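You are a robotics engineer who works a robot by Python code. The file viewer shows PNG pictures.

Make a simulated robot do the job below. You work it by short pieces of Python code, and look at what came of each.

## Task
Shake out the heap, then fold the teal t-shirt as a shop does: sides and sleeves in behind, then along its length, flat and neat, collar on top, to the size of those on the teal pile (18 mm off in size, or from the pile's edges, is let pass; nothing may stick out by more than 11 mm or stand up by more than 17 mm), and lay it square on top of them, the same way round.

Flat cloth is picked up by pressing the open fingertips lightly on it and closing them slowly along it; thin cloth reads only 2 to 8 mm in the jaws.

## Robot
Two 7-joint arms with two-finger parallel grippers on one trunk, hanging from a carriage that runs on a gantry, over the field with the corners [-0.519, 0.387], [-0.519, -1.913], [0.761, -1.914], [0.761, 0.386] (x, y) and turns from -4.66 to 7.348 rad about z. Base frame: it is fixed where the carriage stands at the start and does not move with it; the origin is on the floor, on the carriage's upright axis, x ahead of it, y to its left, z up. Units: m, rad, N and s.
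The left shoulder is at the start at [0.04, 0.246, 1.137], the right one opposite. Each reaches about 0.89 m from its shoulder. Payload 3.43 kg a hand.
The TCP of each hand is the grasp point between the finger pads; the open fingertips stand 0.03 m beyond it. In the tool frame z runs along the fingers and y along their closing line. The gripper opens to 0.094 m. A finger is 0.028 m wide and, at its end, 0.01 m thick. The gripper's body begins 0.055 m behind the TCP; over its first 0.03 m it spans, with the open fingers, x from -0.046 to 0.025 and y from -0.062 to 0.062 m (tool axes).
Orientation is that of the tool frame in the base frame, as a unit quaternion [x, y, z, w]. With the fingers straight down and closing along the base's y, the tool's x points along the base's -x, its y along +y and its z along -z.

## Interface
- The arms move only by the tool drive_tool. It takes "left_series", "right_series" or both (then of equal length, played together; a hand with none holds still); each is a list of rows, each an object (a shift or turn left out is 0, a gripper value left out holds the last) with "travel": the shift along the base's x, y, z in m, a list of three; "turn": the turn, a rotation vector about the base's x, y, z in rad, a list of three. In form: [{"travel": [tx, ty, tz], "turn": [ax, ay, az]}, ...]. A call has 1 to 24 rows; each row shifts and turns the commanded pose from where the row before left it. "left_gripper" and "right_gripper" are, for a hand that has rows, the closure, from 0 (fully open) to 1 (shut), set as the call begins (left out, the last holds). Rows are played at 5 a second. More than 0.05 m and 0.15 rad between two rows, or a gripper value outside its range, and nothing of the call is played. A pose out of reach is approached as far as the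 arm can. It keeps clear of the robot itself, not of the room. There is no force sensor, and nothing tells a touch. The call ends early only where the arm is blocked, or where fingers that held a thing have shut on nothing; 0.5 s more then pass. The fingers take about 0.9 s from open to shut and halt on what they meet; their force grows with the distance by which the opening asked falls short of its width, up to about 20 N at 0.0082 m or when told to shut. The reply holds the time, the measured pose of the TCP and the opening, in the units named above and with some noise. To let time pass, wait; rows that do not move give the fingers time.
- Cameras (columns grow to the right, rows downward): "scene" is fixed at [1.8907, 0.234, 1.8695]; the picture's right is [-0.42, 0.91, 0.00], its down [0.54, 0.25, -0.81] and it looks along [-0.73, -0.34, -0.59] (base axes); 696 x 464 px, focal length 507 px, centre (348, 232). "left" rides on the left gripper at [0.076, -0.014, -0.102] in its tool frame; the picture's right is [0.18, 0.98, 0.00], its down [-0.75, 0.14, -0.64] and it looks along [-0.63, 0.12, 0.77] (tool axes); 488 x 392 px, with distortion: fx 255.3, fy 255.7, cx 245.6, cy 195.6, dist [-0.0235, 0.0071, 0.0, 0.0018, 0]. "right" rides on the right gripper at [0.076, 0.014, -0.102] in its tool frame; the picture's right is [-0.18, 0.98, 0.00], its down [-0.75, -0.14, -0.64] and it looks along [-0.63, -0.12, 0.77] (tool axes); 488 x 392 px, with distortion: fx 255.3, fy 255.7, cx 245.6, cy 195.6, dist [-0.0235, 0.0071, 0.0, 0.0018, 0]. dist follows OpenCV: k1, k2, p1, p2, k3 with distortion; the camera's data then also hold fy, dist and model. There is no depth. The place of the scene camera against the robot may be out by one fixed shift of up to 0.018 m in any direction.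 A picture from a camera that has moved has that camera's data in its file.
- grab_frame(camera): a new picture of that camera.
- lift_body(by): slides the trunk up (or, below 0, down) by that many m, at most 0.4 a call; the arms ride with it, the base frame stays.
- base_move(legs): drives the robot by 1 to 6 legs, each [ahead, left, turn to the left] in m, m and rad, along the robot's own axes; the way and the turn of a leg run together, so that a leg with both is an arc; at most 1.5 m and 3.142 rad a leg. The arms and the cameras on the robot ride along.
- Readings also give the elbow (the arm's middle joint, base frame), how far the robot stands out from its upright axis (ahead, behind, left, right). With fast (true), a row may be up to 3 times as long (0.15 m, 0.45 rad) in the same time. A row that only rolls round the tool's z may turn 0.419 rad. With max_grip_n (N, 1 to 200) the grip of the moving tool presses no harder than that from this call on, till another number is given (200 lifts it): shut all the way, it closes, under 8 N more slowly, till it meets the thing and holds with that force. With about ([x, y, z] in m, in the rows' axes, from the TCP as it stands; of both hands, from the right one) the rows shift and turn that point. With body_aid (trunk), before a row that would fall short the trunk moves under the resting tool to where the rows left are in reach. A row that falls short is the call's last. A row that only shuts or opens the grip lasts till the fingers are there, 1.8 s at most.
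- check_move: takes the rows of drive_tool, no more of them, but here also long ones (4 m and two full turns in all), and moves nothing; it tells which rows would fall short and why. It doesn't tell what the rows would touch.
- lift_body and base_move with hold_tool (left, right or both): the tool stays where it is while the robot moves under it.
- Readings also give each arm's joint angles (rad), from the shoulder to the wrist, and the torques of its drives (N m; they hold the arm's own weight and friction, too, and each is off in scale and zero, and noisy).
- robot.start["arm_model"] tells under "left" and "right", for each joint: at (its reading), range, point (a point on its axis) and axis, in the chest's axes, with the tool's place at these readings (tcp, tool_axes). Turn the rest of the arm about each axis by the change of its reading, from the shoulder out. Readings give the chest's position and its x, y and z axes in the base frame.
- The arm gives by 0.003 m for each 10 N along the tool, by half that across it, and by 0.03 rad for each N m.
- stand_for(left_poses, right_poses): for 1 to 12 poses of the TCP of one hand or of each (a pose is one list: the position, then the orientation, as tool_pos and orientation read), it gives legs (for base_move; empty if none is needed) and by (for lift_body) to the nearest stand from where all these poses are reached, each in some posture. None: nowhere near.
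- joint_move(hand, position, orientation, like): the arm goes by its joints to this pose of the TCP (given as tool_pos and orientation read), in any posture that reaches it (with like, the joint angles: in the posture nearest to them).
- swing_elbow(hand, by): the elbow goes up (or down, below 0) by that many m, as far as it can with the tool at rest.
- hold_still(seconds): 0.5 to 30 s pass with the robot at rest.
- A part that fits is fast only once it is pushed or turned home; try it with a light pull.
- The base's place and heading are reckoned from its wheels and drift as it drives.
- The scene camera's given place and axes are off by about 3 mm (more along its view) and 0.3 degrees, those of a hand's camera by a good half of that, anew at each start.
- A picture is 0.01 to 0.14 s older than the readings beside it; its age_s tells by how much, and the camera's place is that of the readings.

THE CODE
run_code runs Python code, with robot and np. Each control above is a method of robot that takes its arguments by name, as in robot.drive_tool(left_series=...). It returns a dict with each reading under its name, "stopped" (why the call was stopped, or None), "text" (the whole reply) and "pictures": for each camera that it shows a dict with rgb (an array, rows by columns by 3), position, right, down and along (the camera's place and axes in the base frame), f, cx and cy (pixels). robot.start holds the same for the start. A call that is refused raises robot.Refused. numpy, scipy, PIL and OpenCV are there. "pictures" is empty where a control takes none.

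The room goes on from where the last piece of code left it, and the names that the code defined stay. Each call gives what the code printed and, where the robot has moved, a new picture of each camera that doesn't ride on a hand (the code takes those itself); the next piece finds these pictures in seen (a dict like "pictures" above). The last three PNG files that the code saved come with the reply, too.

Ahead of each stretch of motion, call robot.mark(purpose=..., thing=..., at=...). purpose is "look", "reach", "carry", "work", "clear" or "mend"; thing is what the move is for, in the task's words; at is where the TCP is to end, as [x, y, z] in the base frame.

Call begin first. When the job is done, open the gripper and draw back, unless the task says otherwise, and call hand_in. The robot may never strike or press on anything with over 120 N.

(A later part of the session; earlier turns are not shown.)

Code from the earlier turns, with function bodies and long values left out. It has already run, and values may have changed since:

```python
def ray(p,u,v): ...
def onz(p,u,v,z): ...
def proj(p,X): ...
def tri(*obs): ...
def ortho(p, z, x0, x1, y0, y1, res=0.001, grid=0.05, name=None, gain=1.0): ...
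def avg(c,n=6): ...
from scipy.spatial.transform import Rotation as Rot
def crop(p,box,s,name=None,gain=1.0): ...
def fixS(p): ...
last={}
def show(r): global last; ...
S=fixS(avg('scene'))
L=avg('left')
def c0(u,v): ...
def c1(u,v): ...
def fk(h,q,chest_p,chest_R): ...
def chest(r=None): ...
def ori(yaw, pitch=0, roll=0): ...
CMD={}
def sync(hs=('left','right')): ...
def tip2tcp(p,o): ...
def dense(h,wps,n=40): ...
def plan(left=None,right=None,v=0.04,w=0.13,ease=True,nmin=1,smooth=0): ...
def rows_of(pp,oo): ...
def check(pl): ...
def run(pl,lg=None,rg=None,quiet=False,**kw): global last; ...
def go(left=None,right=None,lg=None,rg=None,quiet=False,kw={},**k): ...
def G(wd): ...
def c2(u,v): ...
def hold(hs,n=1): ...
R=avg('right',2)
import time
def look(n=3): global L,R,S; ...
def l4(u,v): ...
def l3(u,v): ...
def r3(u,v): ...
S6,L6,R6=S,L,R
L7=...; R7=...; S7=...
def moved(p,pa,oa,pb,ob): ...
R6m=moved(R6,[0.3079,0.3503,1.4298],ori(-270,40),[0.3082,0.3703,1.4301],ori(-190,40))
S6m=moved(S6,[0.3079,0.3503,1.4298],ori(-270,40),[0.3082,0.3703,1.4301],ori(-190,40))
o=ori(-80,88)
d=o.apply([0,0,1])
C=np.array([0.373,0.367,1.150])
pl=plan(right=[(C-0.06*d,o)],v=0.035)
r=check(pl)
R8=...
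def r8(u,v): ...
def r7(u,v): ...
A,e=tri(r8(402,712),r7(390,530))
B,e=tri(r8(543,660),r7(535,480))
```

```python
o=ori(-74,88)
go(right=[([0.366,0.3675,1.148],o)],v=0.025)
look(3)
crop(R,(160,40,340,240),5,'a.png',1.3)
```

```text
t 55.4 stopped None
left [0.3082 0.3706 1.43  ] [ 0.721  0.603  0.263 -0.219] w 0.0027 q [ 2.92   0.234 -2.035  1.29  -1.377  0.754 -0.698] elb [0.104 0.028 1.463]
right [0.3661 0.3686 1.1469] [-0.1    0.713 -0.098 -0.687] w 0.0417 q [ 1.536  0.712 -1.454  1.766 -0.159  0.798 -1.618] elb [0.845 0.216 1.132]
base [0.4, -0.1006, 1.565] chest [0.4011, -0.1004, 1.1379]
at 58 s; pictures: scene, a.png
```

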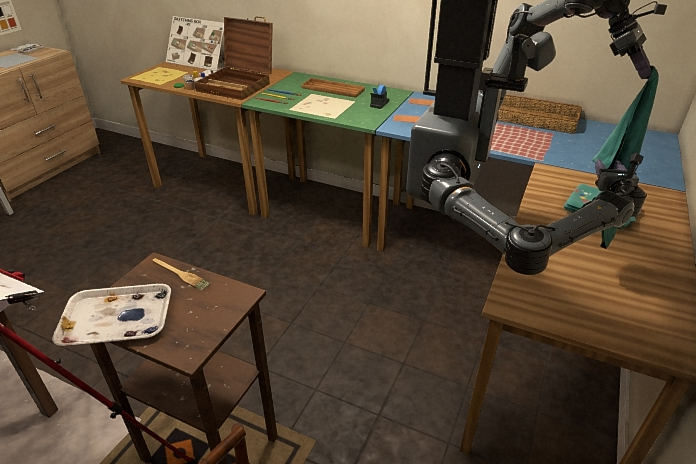

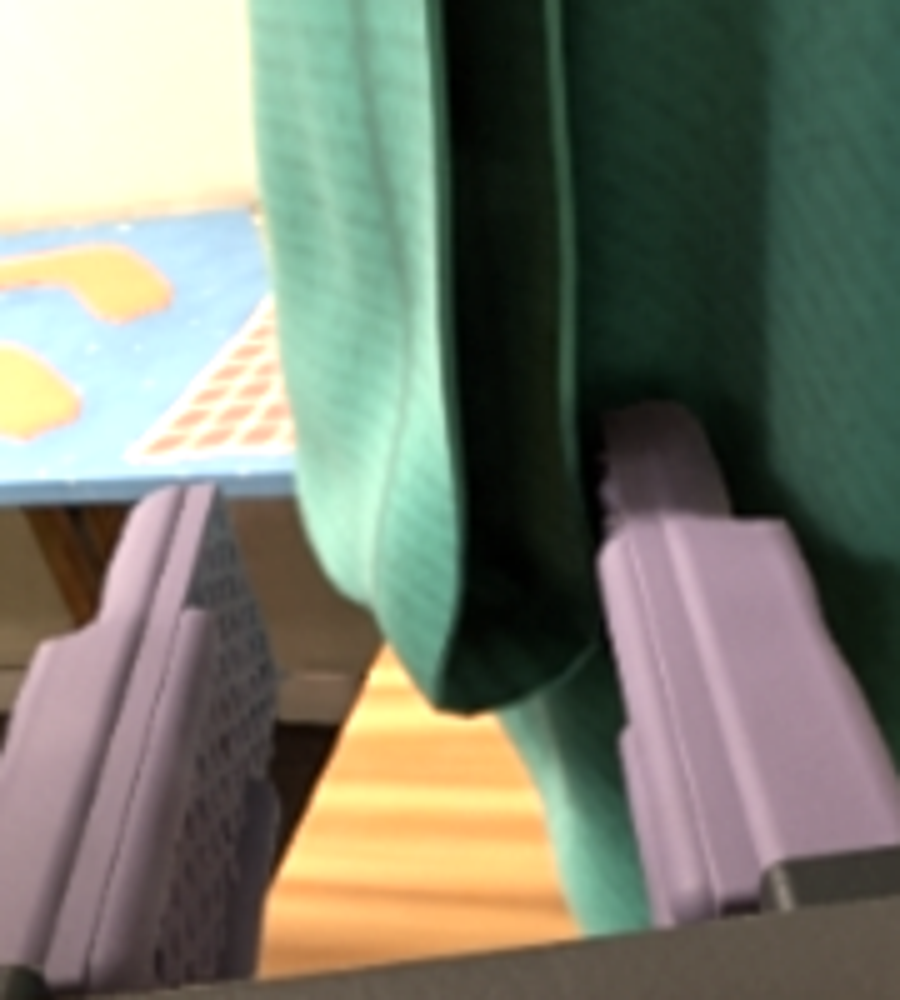

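```python
def intool(h,X):
    p,o=np.array(last[h+'_tool_pos']),Rot.from_quat(last[h+'_orientation']);return o.inv().apply(X-p)
for z in(1.135,1.138,1.142):
    for uv in[(160+440/5,40+710/5),(160+595/5,40+645/5)]:
        X=onz(R,*uv,z);print(z,X,intool('right',X))
crop(L,(180,100,360,240),5,'b.png',1.3);crop(S,(570,100,670,260),6,'a.png',1.6)
```

```text
1.135 [0.3526 0.3644 1.135 ] [-0.0114 -0.0003  0.0146]
1.135 [0.34   0.3801 1.135 ] [-0.011   0.0183  0.0223]
1.138 [0.356  0.3659 1.138 ] [-0.0085  0.0002  0.0107]
1.138 [0.3439 0.3811 1.138 ] [-0.0082  0.0182  0.0182]
1.142 [0.3607 0.3679 1.142 ] [-0.0047  0.0009  0.0056]
1.142 [0.3491 0.3824 1.142 ] [-0.0044  0.018   0.0127]
at 58 s; pictures: b.png, a.png
```

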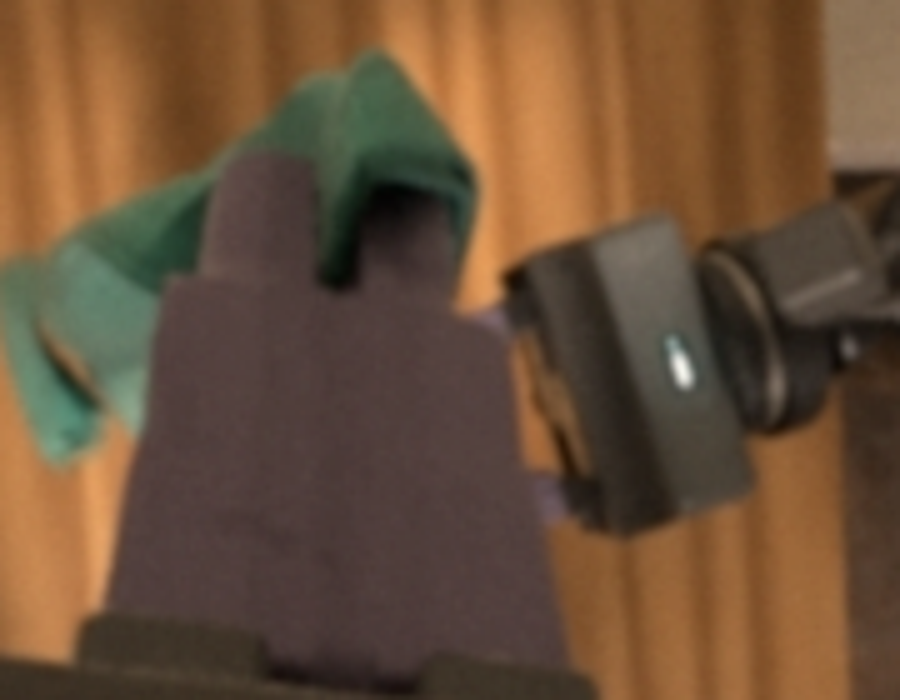

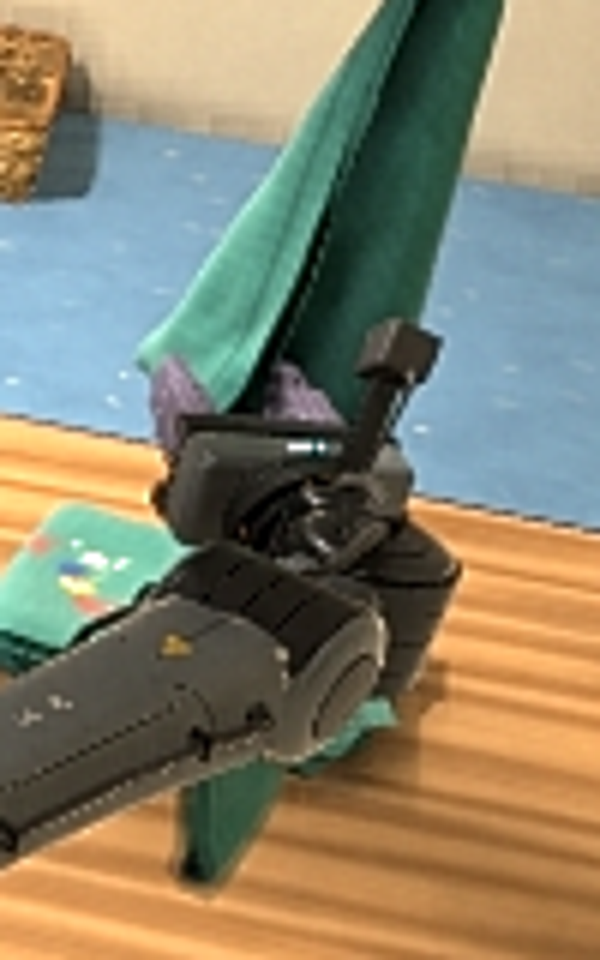

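```python
p,o=CMD['right']
go(right=[(p+o.apply([0,0.002,0.008]),o)],rg=1.0,nmin=6)
look(3)
crop(R,(160,40,340,240),5,'a.png',1.3)
```

```text
t 60.6 stopped None
left [0.3081 0.3706 1.43  ] [ 0.721  0.603  0.263 -0.219] w 0.0027 q [ 2.92   0.234 -2.035  1.29  -1.377  0.754 -0.698] elb [0.104 0.028 1.463]
right [0.3591 0.3679 1.1468] [-0.1    0.713 -0.098 -0.687] w 0.0027 q [ 1.534  0.696 -1.454  1.765 -0.159  0.784 -1.62 ] elb [0.841 0.219 1.132]
base [0.3999, -0.1006, 1.565] chest [0.4009, -0.1004, 1.1379]
at 62 s; pictures: scene, a.png
```

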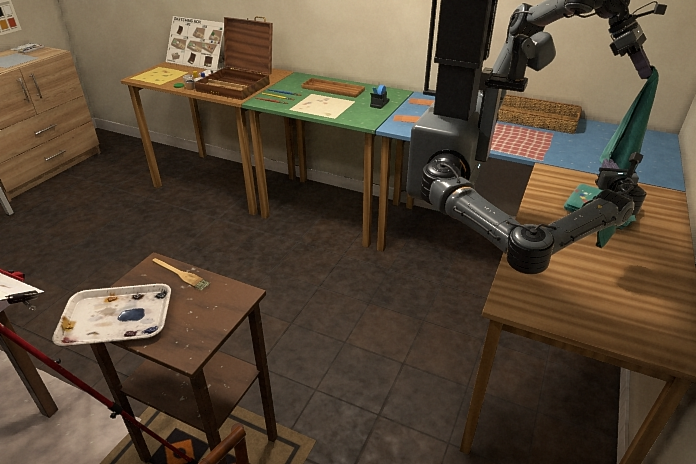

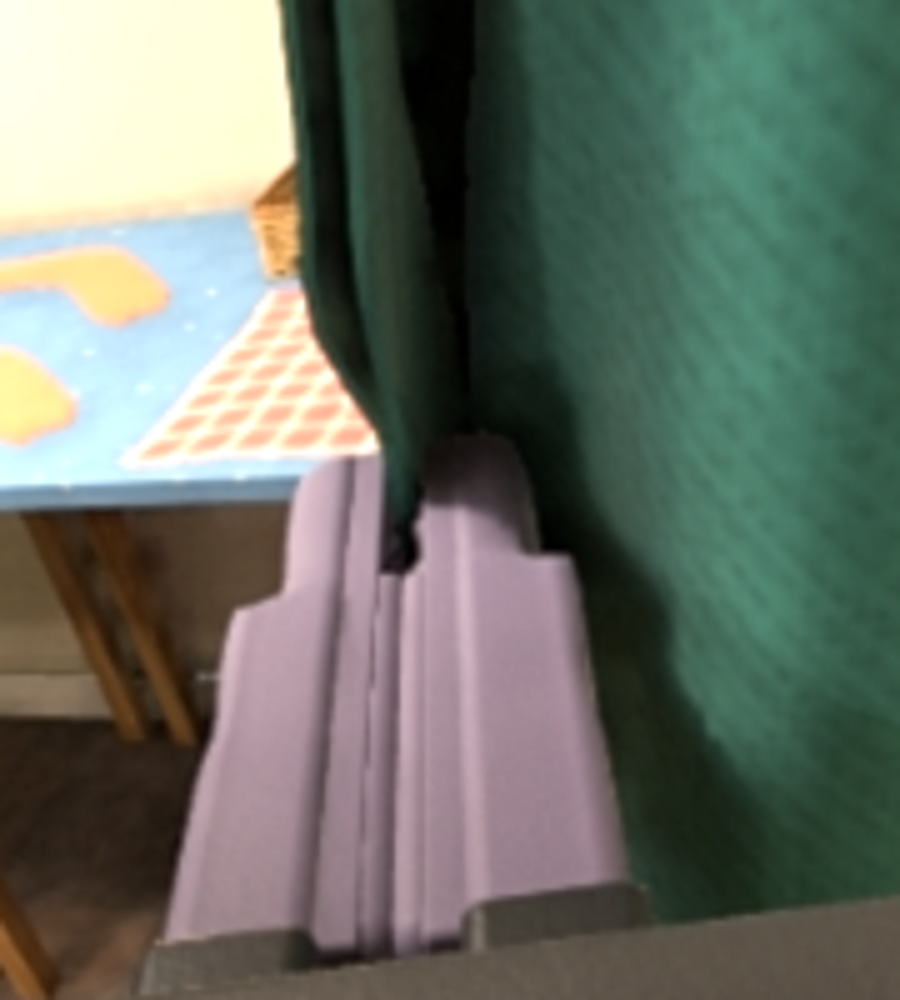

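```python
def gp(p,o,d=0.018): return (np.array(p,float)-o.apply([0,0,d]),o)
pl=plan(left=[gp([0.295,0.36,1.385],ori(-235,32)),gp([0.28,0.33,1.33],ori(-270,20))],
        right=[gp([0.47,0.345,1.205],ori(-84,58)),gp([0.555,0.33,1.33],ori(-90,20))],v=0.035,w=0.12,smooth=8)
def gdist(pl,d=0.018):
    a=pl['left'][0]+pl['left'][1].apply([0,0,d]);b=pl['right'][0]+pl['right'][1].apply([0,0,d]);return np.linalg.norm(a-b,axis=1)
print(gdist(pl))
r=check(pl)
if 'every row' in r['text']:
    robot.mark(purpose='work',thing='teal t-shirt: spread it to shake it out',at=list(pl['right'][0][-1]))
    run(pl);time.sleep(2)
    look(4)
    crop(S,(520,20,696,280),4,'a.png',1.5);crop(R,(60,0,430,260),3,'b.png',1.2);crop(L,(60,0,430,260),3,'c.png',1.3)
```

```text
[0.2713 0.2663 0.2578 0.2512 0.2468 0.2446 0.244  0.2436 0.2423 0.2402
 0.24   0.2442 0.2532 0.2667 0.275 ]
CHECK 14 rows: every row is in reach
t 65.6 stopped None
left [0.2719 0.3305 1.3465] [0.985 0.001 0.174 0.001] w 0.0027 q [ 2.951  0.258 -2.461  1.396 -1.007  1.527 -1.957] elb [0.087 0.027 1.46 ]
right [0.562  0.3308 1.3459] [ 0.     0.985  0.    -0.173] w 0.0027 q [ 2.958  0.232 -2.548  1.361 -1.185  1.573 -2.215] elb [0.709 0.025 1.461]
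base [0.4, -0.1006, 1.565] chest [0.401, -0.1004, 1.1378]
at 72 s; pictures: scene, a.png, b.png, c.png
```

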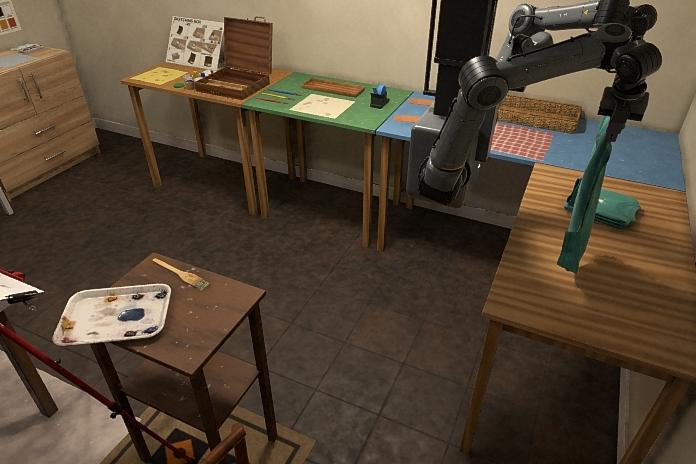

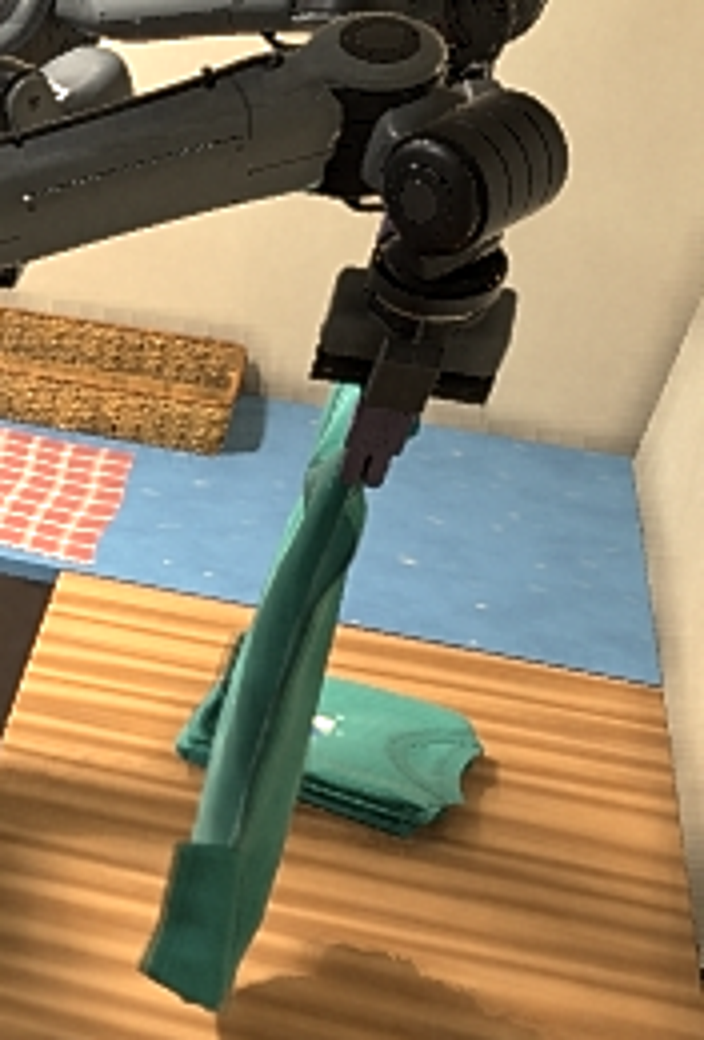

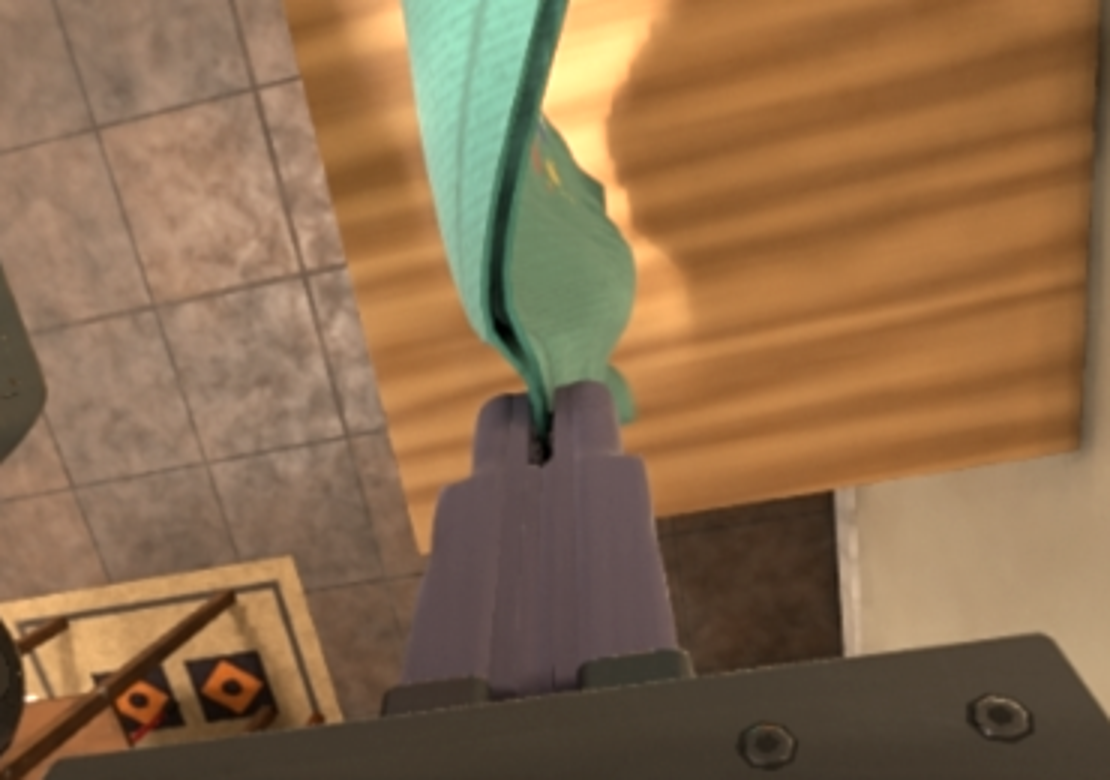

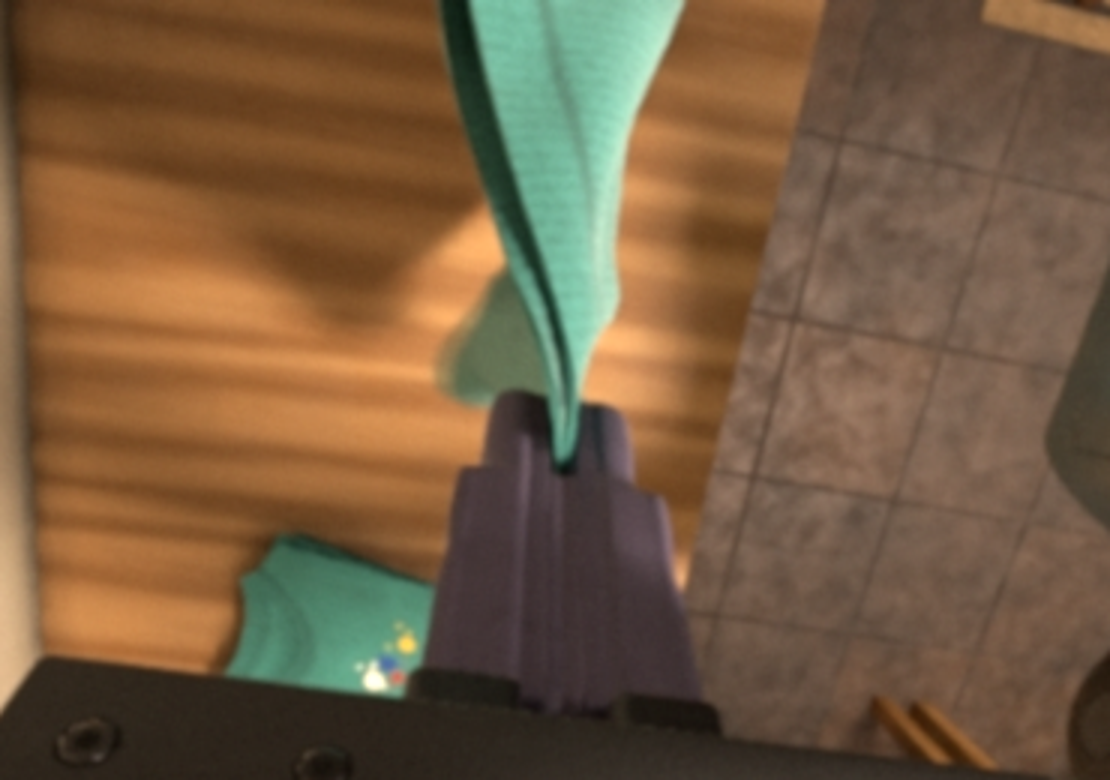

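```python
robot.mark(purpose='work',thing='teal t-shirt: shake it out',at=[0.565,0.34,1.345])
go(left=[gp([0.273,0.335,1.328],ori(-270,14))],right=[gp([0.562,0.335,1.328],ori(-90,14))],nmin=3,quiet=True)
offs=np.array([[0,0,0],[0,0.06,-0.035],[0,0,0],[0,0.06,-0.035],[0,0,0],[0,0.06,-0.035],[0,0,0],[0,0,0]])
pl={h:(CMD[h][0]+offs,Rot.concatenate([CMD[h][1]]*len(offs))) for h in('left','right')}
r=check(pl)
if 'every row' in r['text']:
    run(pl,fast=True);time.sleep(3)
    look(4)
    crop(S,(520,20,696,280),4,'a.png',1.5);crop(R,(60,0,430,260),3,'b.png',1.2);crop(L,(60,0,430,260),3,'c.png',1.3)
```

```text
err right [-0.0039 -0.0032 -0.0037] 0.072
CHECK 7 rows: every row is in reach
  err right [-0.0045 -0.0035 -0.0032] 0.072
t 75.0 stopped None
left [0.2689 0.3342 1.3448] [ 0.991 -0.001  0.135 -0.001] w 0.0027 q [ 2.958  0.131 -2.564  1.333 -1.131  1.595 -2.161] elb [0.128 0.028 1.465]
right [0.5619 0.3315 1.3423] [ 0.003  0.988  0.005 -0.157] w 0.0027 q [ 2.958  0.206 -2.559  1.356 -1.229  1.564 -2.258] elb [0.7   0.026 1.462]
base [0.4, -0.1006, 1.565] chest [0.401, -0.1002, 1.1374]
at 79 s; pictures: scene, a.png, b.png, c.png
```

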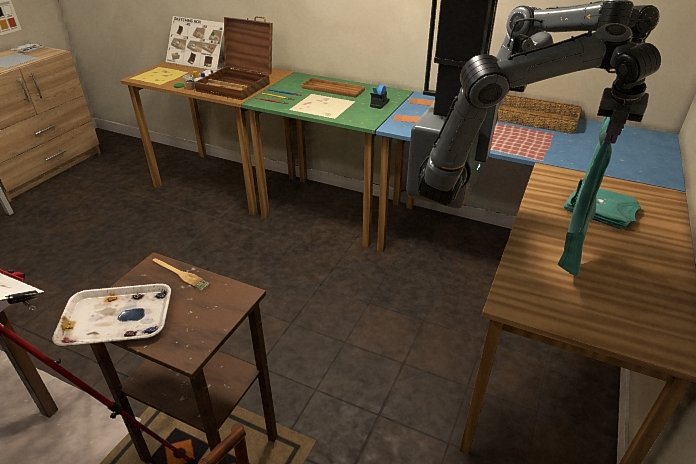

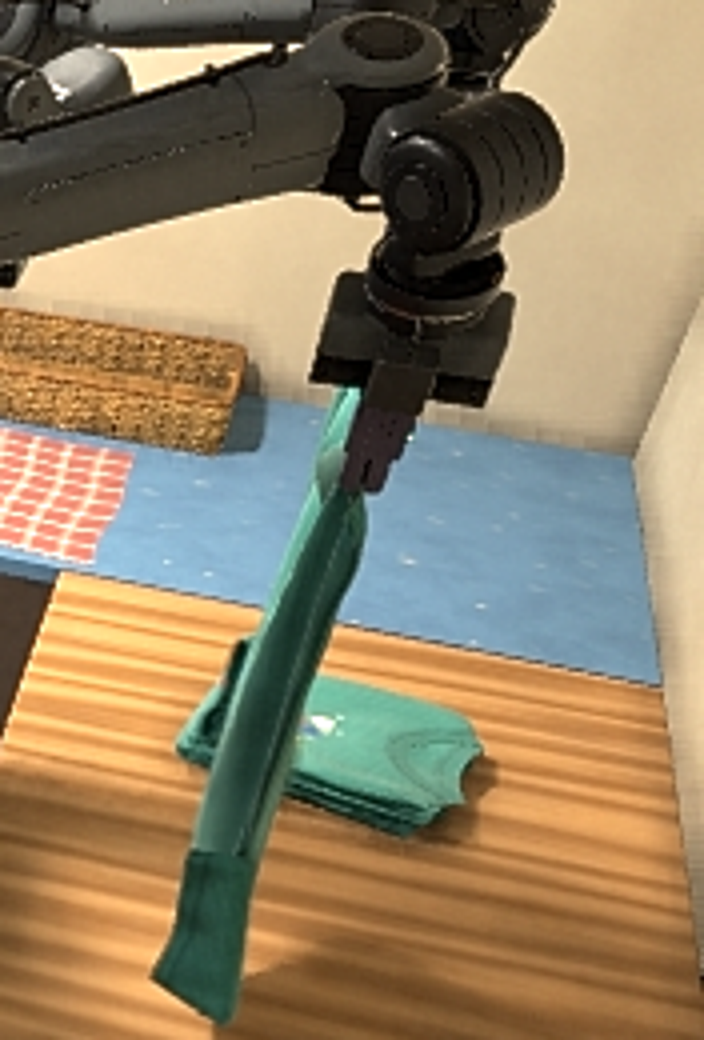

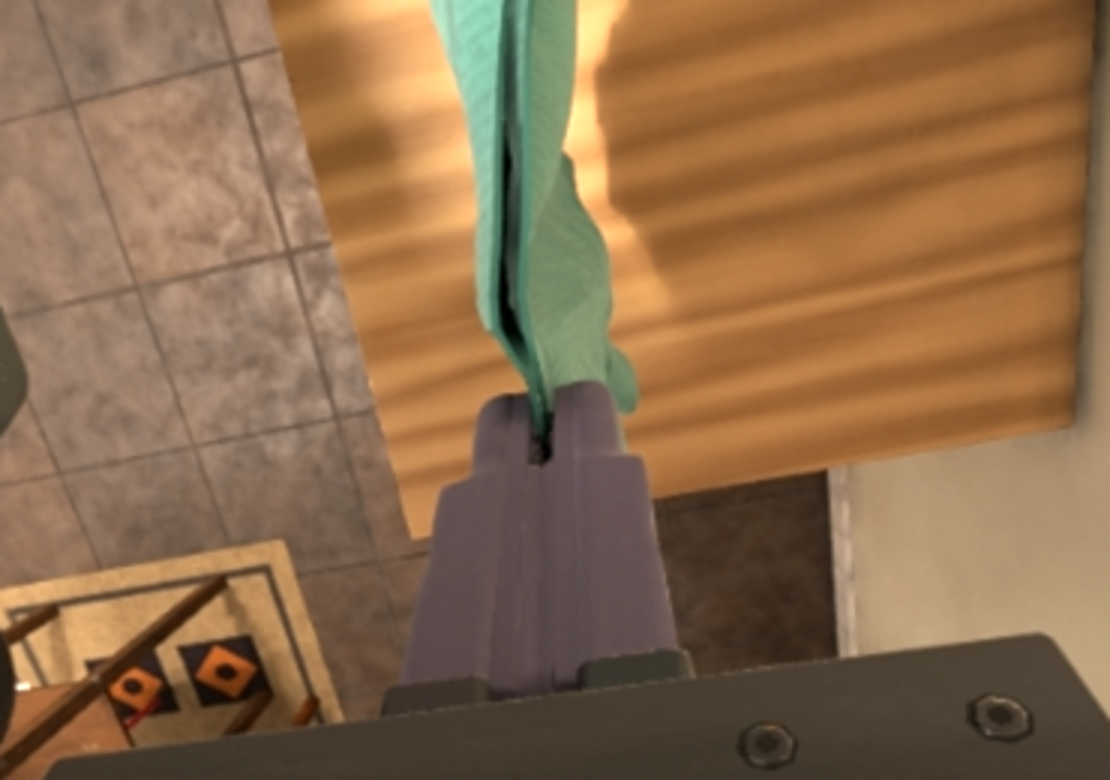

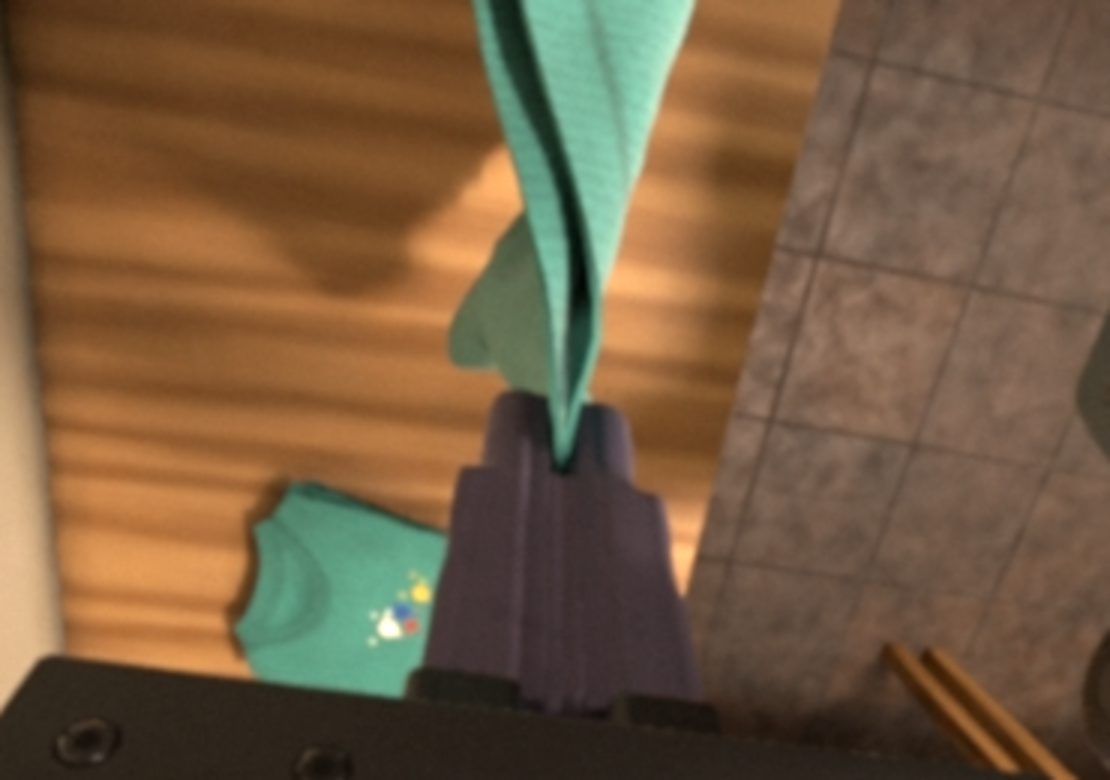

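```python
def onplane(p,u,v,ax,val):
    o,d=ray(p,u,v);return o+d*(val-o[ax])/d[ax]
for x in(0.57,0.59,0.61):print(x,onplane(S,577,275.5,0,x),onplane(S,558,263.5,0,x),onplane(S,564,233,0,x),onplane(S,582,233.5,0,x))
print(tri((R,60+605/3,195/3),(S,520+258/4,20+900/4)))
for p in(L,):print(onplane(L,60+450/3,350/3,2,0.87),onplane(S,580,180,0,0.22))
# trunk front
print('trunk',onplane(R,60+25/3,385/3,2,1.0),onplane(R,60+25/3,385/3,2,0.95),tri((R,60+25/3,385/3),(S,478,168)))
sync()
xl,xr=0.272,0.563
def both(y,z,pitch,roll=0,dx=0):
    return gp([xl+dx,y,z],Rot.from_euler('x',roll,degrees=True)*ori(-270,pitch)),gp([xr+dx,y,z],Rot.from_euler('x',roll,degrees=True)*ori(-90,pitch))
W=[both(0.25,1.30,28),both(0.165,1.275,35),both(0.22,1.235,30),both(0.38,1.07,18),both(0.53,0.90,12)]
pl=plan(left=[w[0] for w in W],right=[w[1] for w in W],v=0.03)
r=check(pl)
```

```text
0.57 [0.57   0.3631 0.8908] [0.57   0.3036 0.916 ] [0.57   0.2941 1.0257] [0.57   0.3392 1.038 ]
0.59 [0.59   0.3611 0.906 ] [0.59   0.3024 0.9307] [0.59   0.2931 1.0388] [0.59   0.3375 1.0509]
0.61 [0.61   0.359  0.9211] [0.61   0.3012 0.9455] [0.61   0.2921 1.0518] [0.61   0.3357 1.0638]
(array([0.4758, 0.361 , 0.9392]), [0.0032, 0.0032])
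[0.2295 0.3857 0.87  ] [0.22   0.3102 1.0168]
trunk [ 0.5156 -0.011   1.    ] [ 0.515  -0.0496  0.95  ] (array([0.5102, 0.0399, 1.1173]), [0.0321, 0.0321])
CHECK 25 rows: every row is in reach
at 79 s; pictures: scene
```

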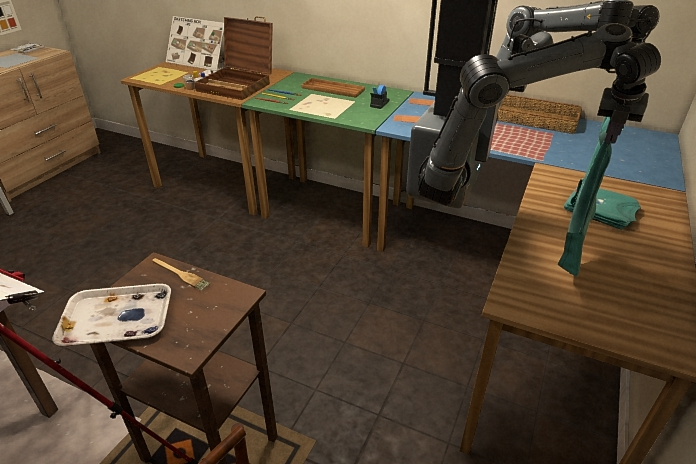

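```python
W=[both(0.24,1.295,28),both(0.15,1.255,33)]
pl=plan(left=[w[0] for w in W],right=[w[1] for w in W],v=0.022)
r=check(pl)
if 'every row' in r['text']:
    robot.mark(purpose='work',thing='teal t-shirt: lay it flat, face down',at=[0.567,0.46,0.96])
    run(pl,quiet=True);time.sleep(1.5)
    S=fixS(avg('scene',3));crop(S,(480,60,696,330),3.5,'a.png',1.5)
    print(onplane(S,540,290,0,0.59))
```

```text
CHECK 11 rows: every row is in reach
[0.59   0.2766 0.8155]
at 85 s; pictures: scene, a.png
```

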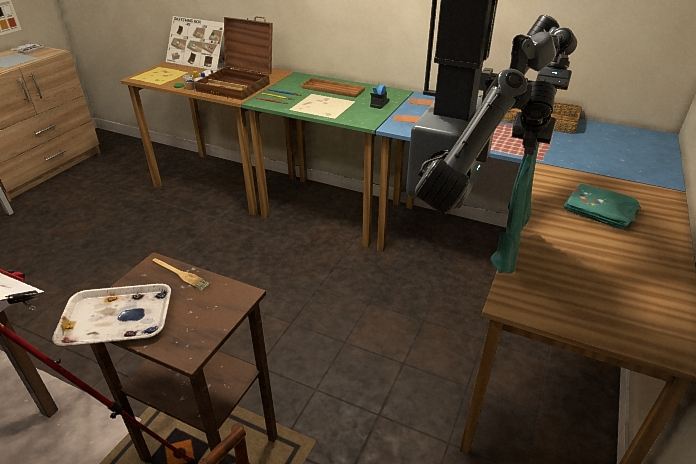

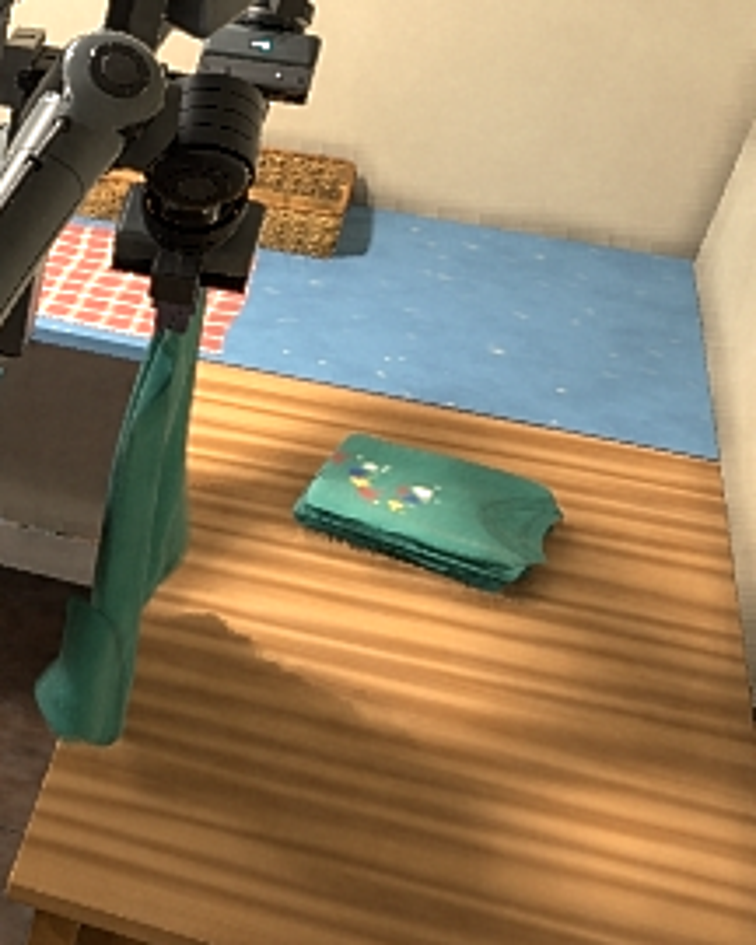

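```python
W=[both(0.17,1.222,28),both(0.225,1.185,22),both(0.335,1.08,12),both(0.46,0.95,6)]
pl=plan(left=[w[0] for w in W],right=[w[1] for w in W],v=0.024,smooth=6)
r=check(pl)
if 'every row' in r['text']:
    run(pl)
    look(3);crop(S,(480,110,696,340),4,'a.png',1.5);crop(R,(0,0,488,260),2.4,'b.png',1.2);crop(L,(0,0,488,260),2.4,'c.png',1.3)
```

```text
CHECK 20 rows: every row is in reach
t 93.0 stopped None
left [0.2703 0.46   0.9673] [0.999 0.002 0.052 0.001] w 0.0027 q [ 2.119  0.349 -2.178  1.496 -1.1    0.586 -1.991] elb [0.063 0.229 1.293]
right [0.5654 0.4604 0.9681] [-0.001  0.999  0.    -0.054] w 0.0027 q [ 2.142  0.41  -2.217  1.518 -1.093  0.59  -2.049] elb [0.76  0.219 1.295]
base [0.4, -0.1006, 1.565] chest [0.4009, -0.1004, 1.1373]
at 93 s; pictures: scene, a.png, b.png, c.png
```

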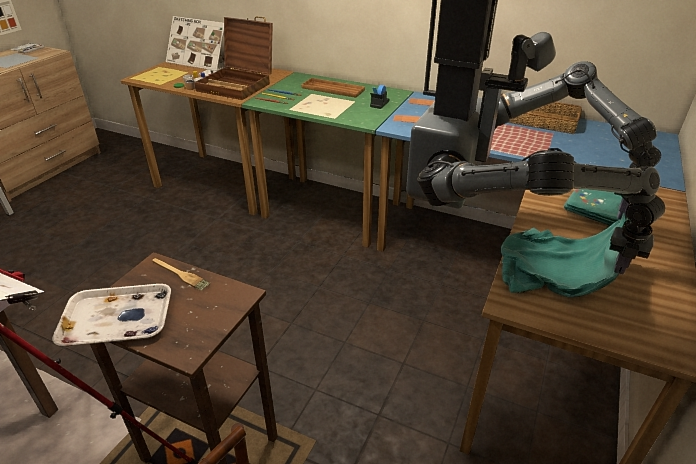

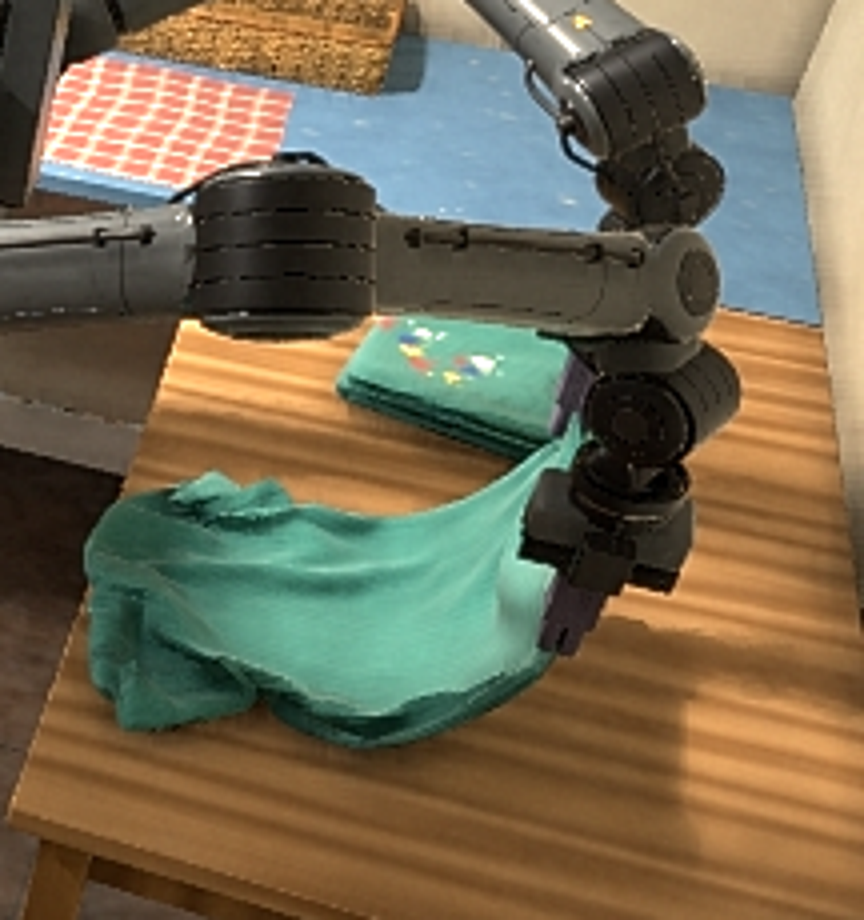

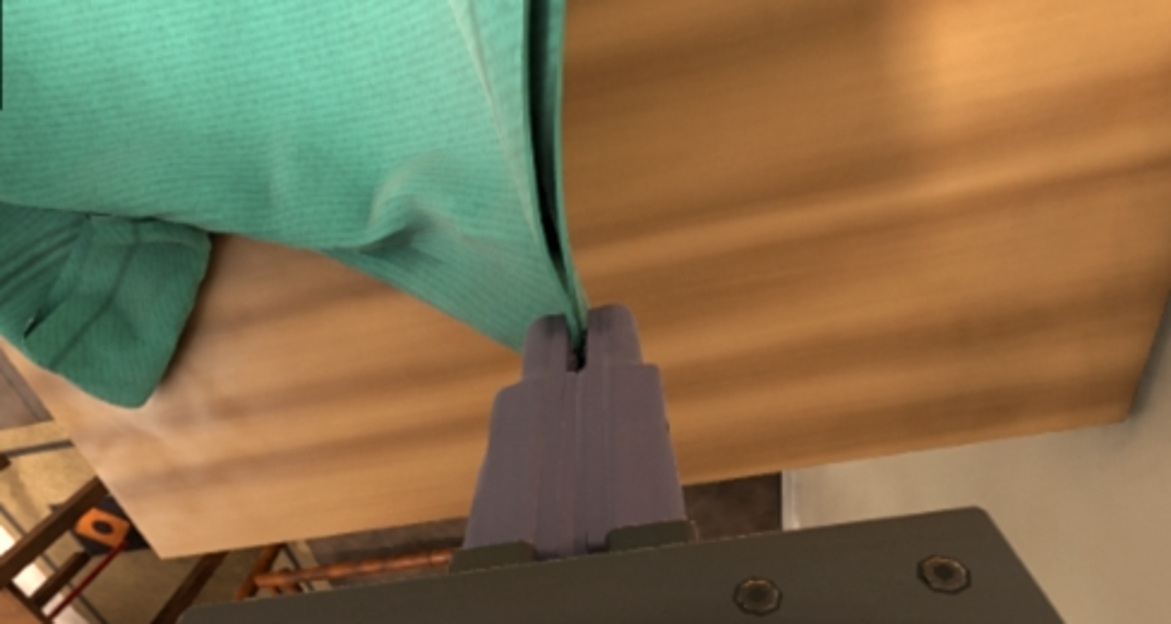

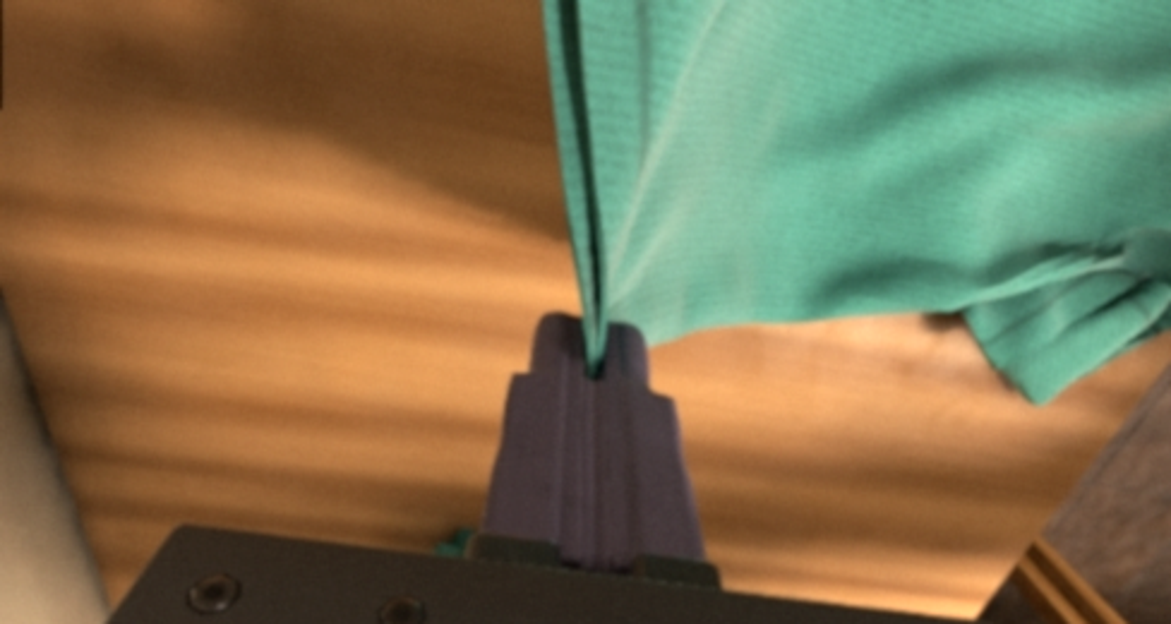

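```python
robot.mark(purpose='work',thing='teal t-shirt: lay it flat, face down',at=[0.563,0.64,0.815])
r=robot.base_move(legs=[[0.10,0,0]]);show(r);sync()
W=[both(0.605,0.87,4,-4),both(0.635,0.812,3,-8),both(0.642,0.796,3,-10)]
pl=plan(left=[w[0] for w in W],right=[w[1] for w in W],v=0.022,smooth=6)
r=check(pl)
```

```text
t 95.1 stopped None
left [0.2696 0.5588 0.9676] [0.999 0.003 0.052 0.001] w 0.0027 q [ 2.121  0.351 -2.178  1.496 -1.1    0.586 -1.99 ] elb [0.063 0.327 1.293]
right [0.5646 0.5591 0.9678] [-0.002  0.999  0.    -0.054] w 0.0027 q [ 2.142  0.412 -2.217  1.52  -1.093  0.59  -2.047] elb [0.76  0.319 1.295]
base [0.4029, 0.0001, 1.569] chest [0.401, -0.0012, 1.1373]
CHECK 10 rows: left hand would fall short: row 10 (row 10: joint 3 at its end (1 is at the shoulder); short by 0.007 m and 0.017 rad; another posture of the arm reaches the last pose; with body_aid the robot looks for a place from which the rows are in reach)
right hand would fall short: row 10 (row 10: joint 3 at its end (1 is at the shoulder); short by 0.004 m and 0.0 rad; another posture of the arm reaches the last pose; with body_aid the robot looks for a place from which the rows are in reach)
at 96 s; pictures: scene
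```

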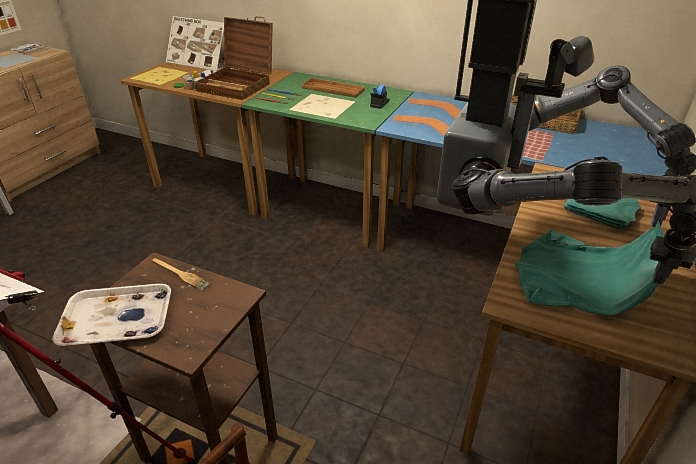

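```python
W=[both(0.608,0.87,4,0),both(0.638,0.812,3,0),both(0.648,0.796,3,0)]
pl=plan(left=[w[0] for w in W],right=[w[1] for w in W],v=0.022,smooth=6)
r=check(pl)
if 'every row' in r['text']:
    run(pl)
    look(3);ortho(S,0.78,0.1,0.75,0.1,0.75,name='a.png',gain=1.5,res=0.0008);crop(R,(0,0,488,260),2.4,'b.png',1.2);crop(L,(0,0,488,260),2.4,'c.png',1.3)
```

```text
CHECK 10 rows: every row is in reach
t 98.4 stopped None
left [0.2712 0.6489 0.8153] [ 1.     0.     0.028 -0.002] w 0.0027 q [ 1.691  0.077 -2.231  0.824 -1.093  0.555 -2.293] elb [0.153 0.379 1.159]
right [0.5638 0.649  0.8159] [ 0.001  1.     0.001 -0.028] w 0.0031 q [ 1.707  0.147 -2.241  0.871 -1.08   0.548 -2.32 ] elb [0.673 0.378 1.164]
base [0.4029, 0.0004, 1.569] chest [0.401, -0.0005, 1.1372]
at 99 s; pictures: scene, a.png, b.png, c.png
```

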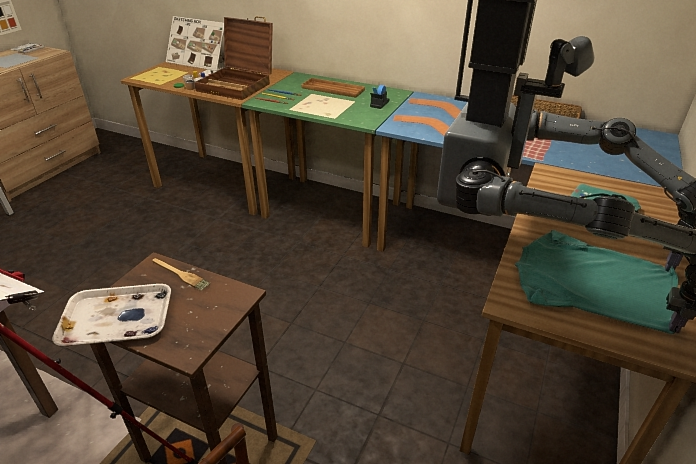

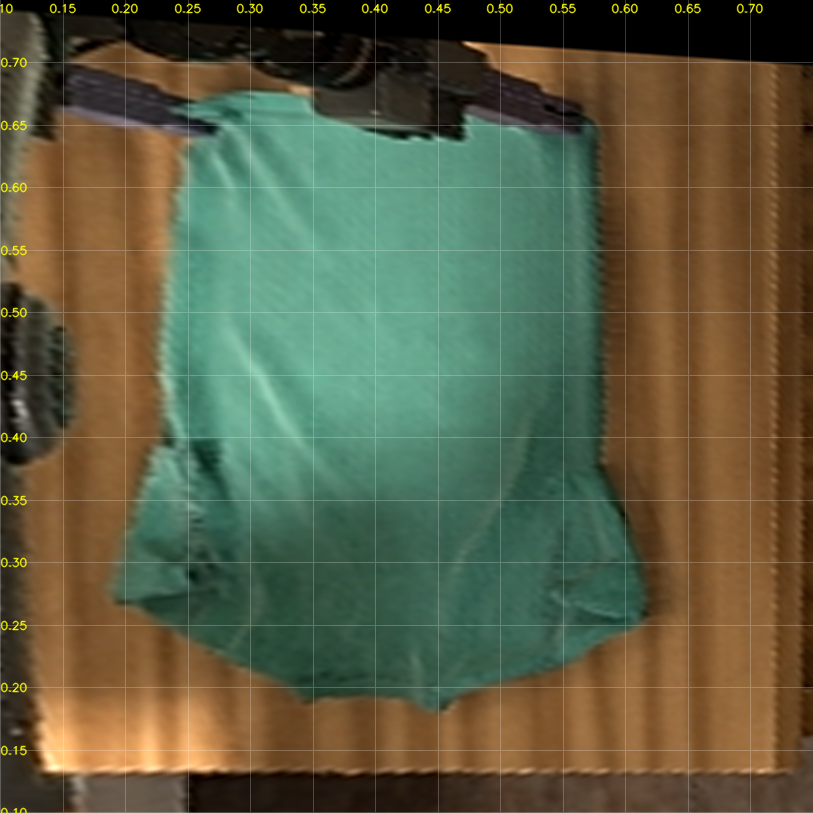

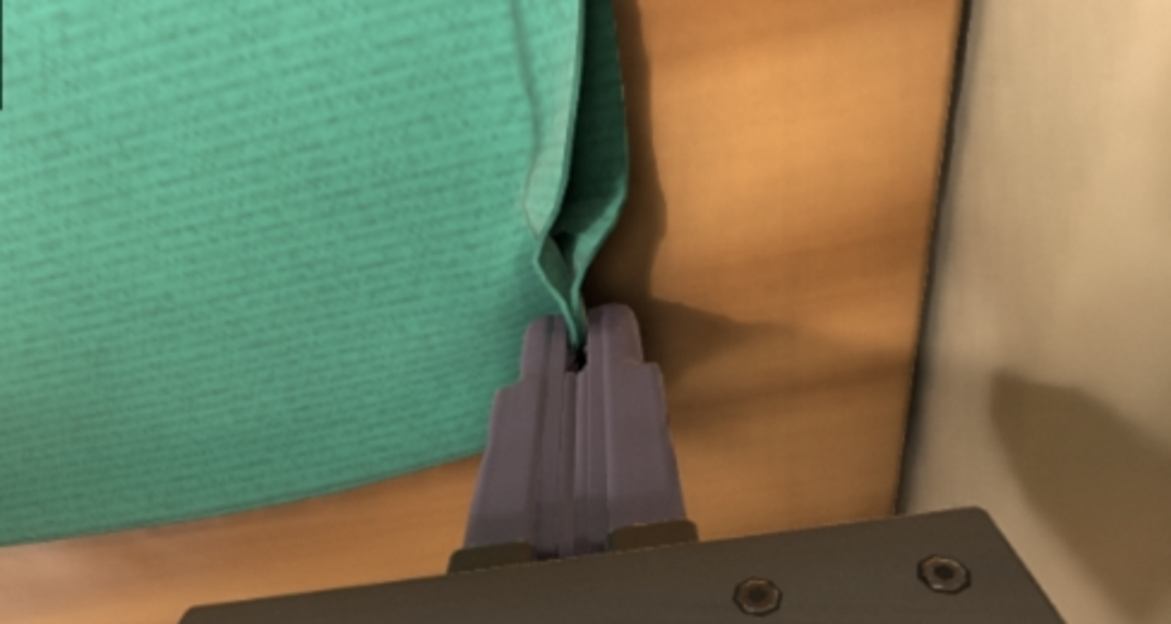

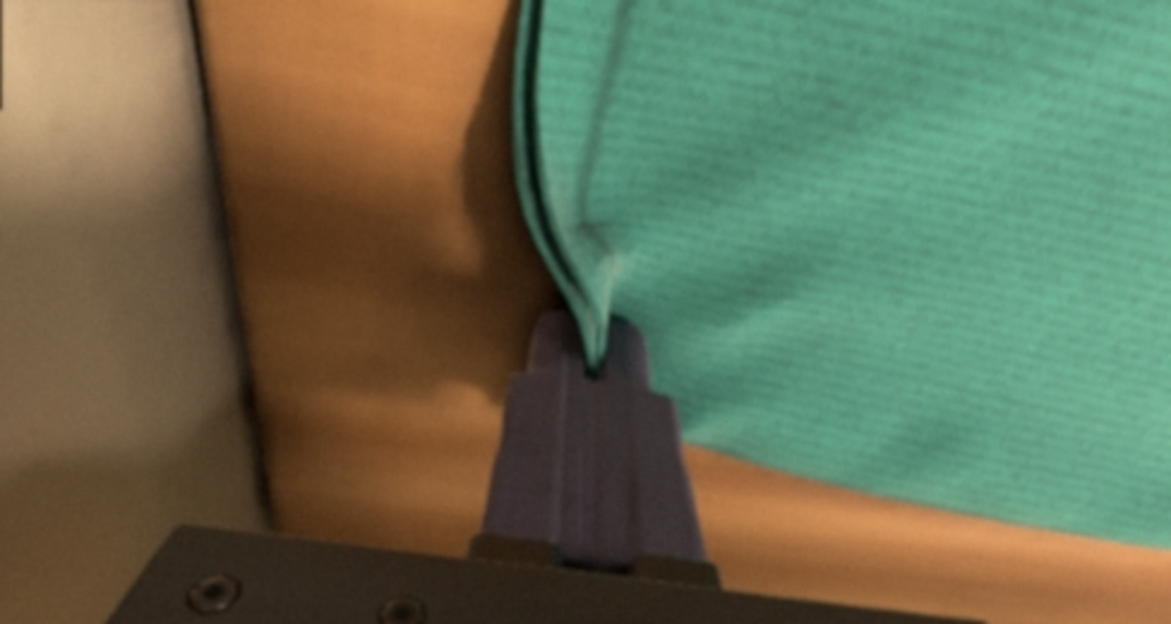

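```python
robot.mark(purpose='clear',thing='hem of the teal t-shirt',at=[0.265,0.65,0.86])
pL,oL=CMD['left'];pR,oR=CMD['right']
go(left=[(pL+[-0.005,0.002,0],oL)],right=[(pR+[0.001,0.002,0],oR)],nmin=1,quiet=True)
run(hold(['left','right']),lg=G(0.04),rg=G(0.04),quiet=True)
pL,oL=CMD['left'];pR,oR=CMD['right']
pl=plan(left=[(pL+[0,-0.005,0.05],oL),([0.25,0.52,0.95],ori(-270,5)),([0.215,0.33,0.99],ori(-270,8))],
        right=[(pR+[0,-0.005,0.05],oR),([0.575,0.52,0.95],ori(-90,5)),([0.595,0.32,0.99],ori(-90,8))],v=0.045,smooth=6)
r=check(pl)
if 'every row' in r['text']:
    robot.mark(purpose='reach',thing='sleeves of the teal t-shirt',at=[0.595,0.32,0.99])
    run(pl,lg=G(0.07),rg=G(0.07))
    look(4);S9,L9,R9=S,L,R
    ortho(S,0.78,0.1,0.75,0.1,0.75,name='a.png',gain=1.5,res=0.0008);crop(R,(60,0,430,240),3.2,'b.png',1.2);crop(L,(60,0,430,240),3.2,'c.png',1.3)
```

```text
CHECK 10 rows: every row is in reach
t 102.9 stopped None
left [0.2149 0.3311 0.9907] [ 0.998  0.     0.07  -0.002] w 0.0699 q [ 2.243  0.915 -1.878  2.426 -1.269  0.443 -1.593] elb [-0.095  0.226  1.273]
right [0.5956 0.3208 0.9904] [-0.001  0.998 -0.001 -0.069] w 0.07 q [ 2.281  0.946 -1.908  2.461 -1.262  0.457 -1.595] elb [0.905  0.215  1.2741]
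base [0.4029, 0.0005, 1.569] chest [0.401, -0.0004, 1.1373]
at 103 s; pictures: scene, a.png, b.png, c.png
```

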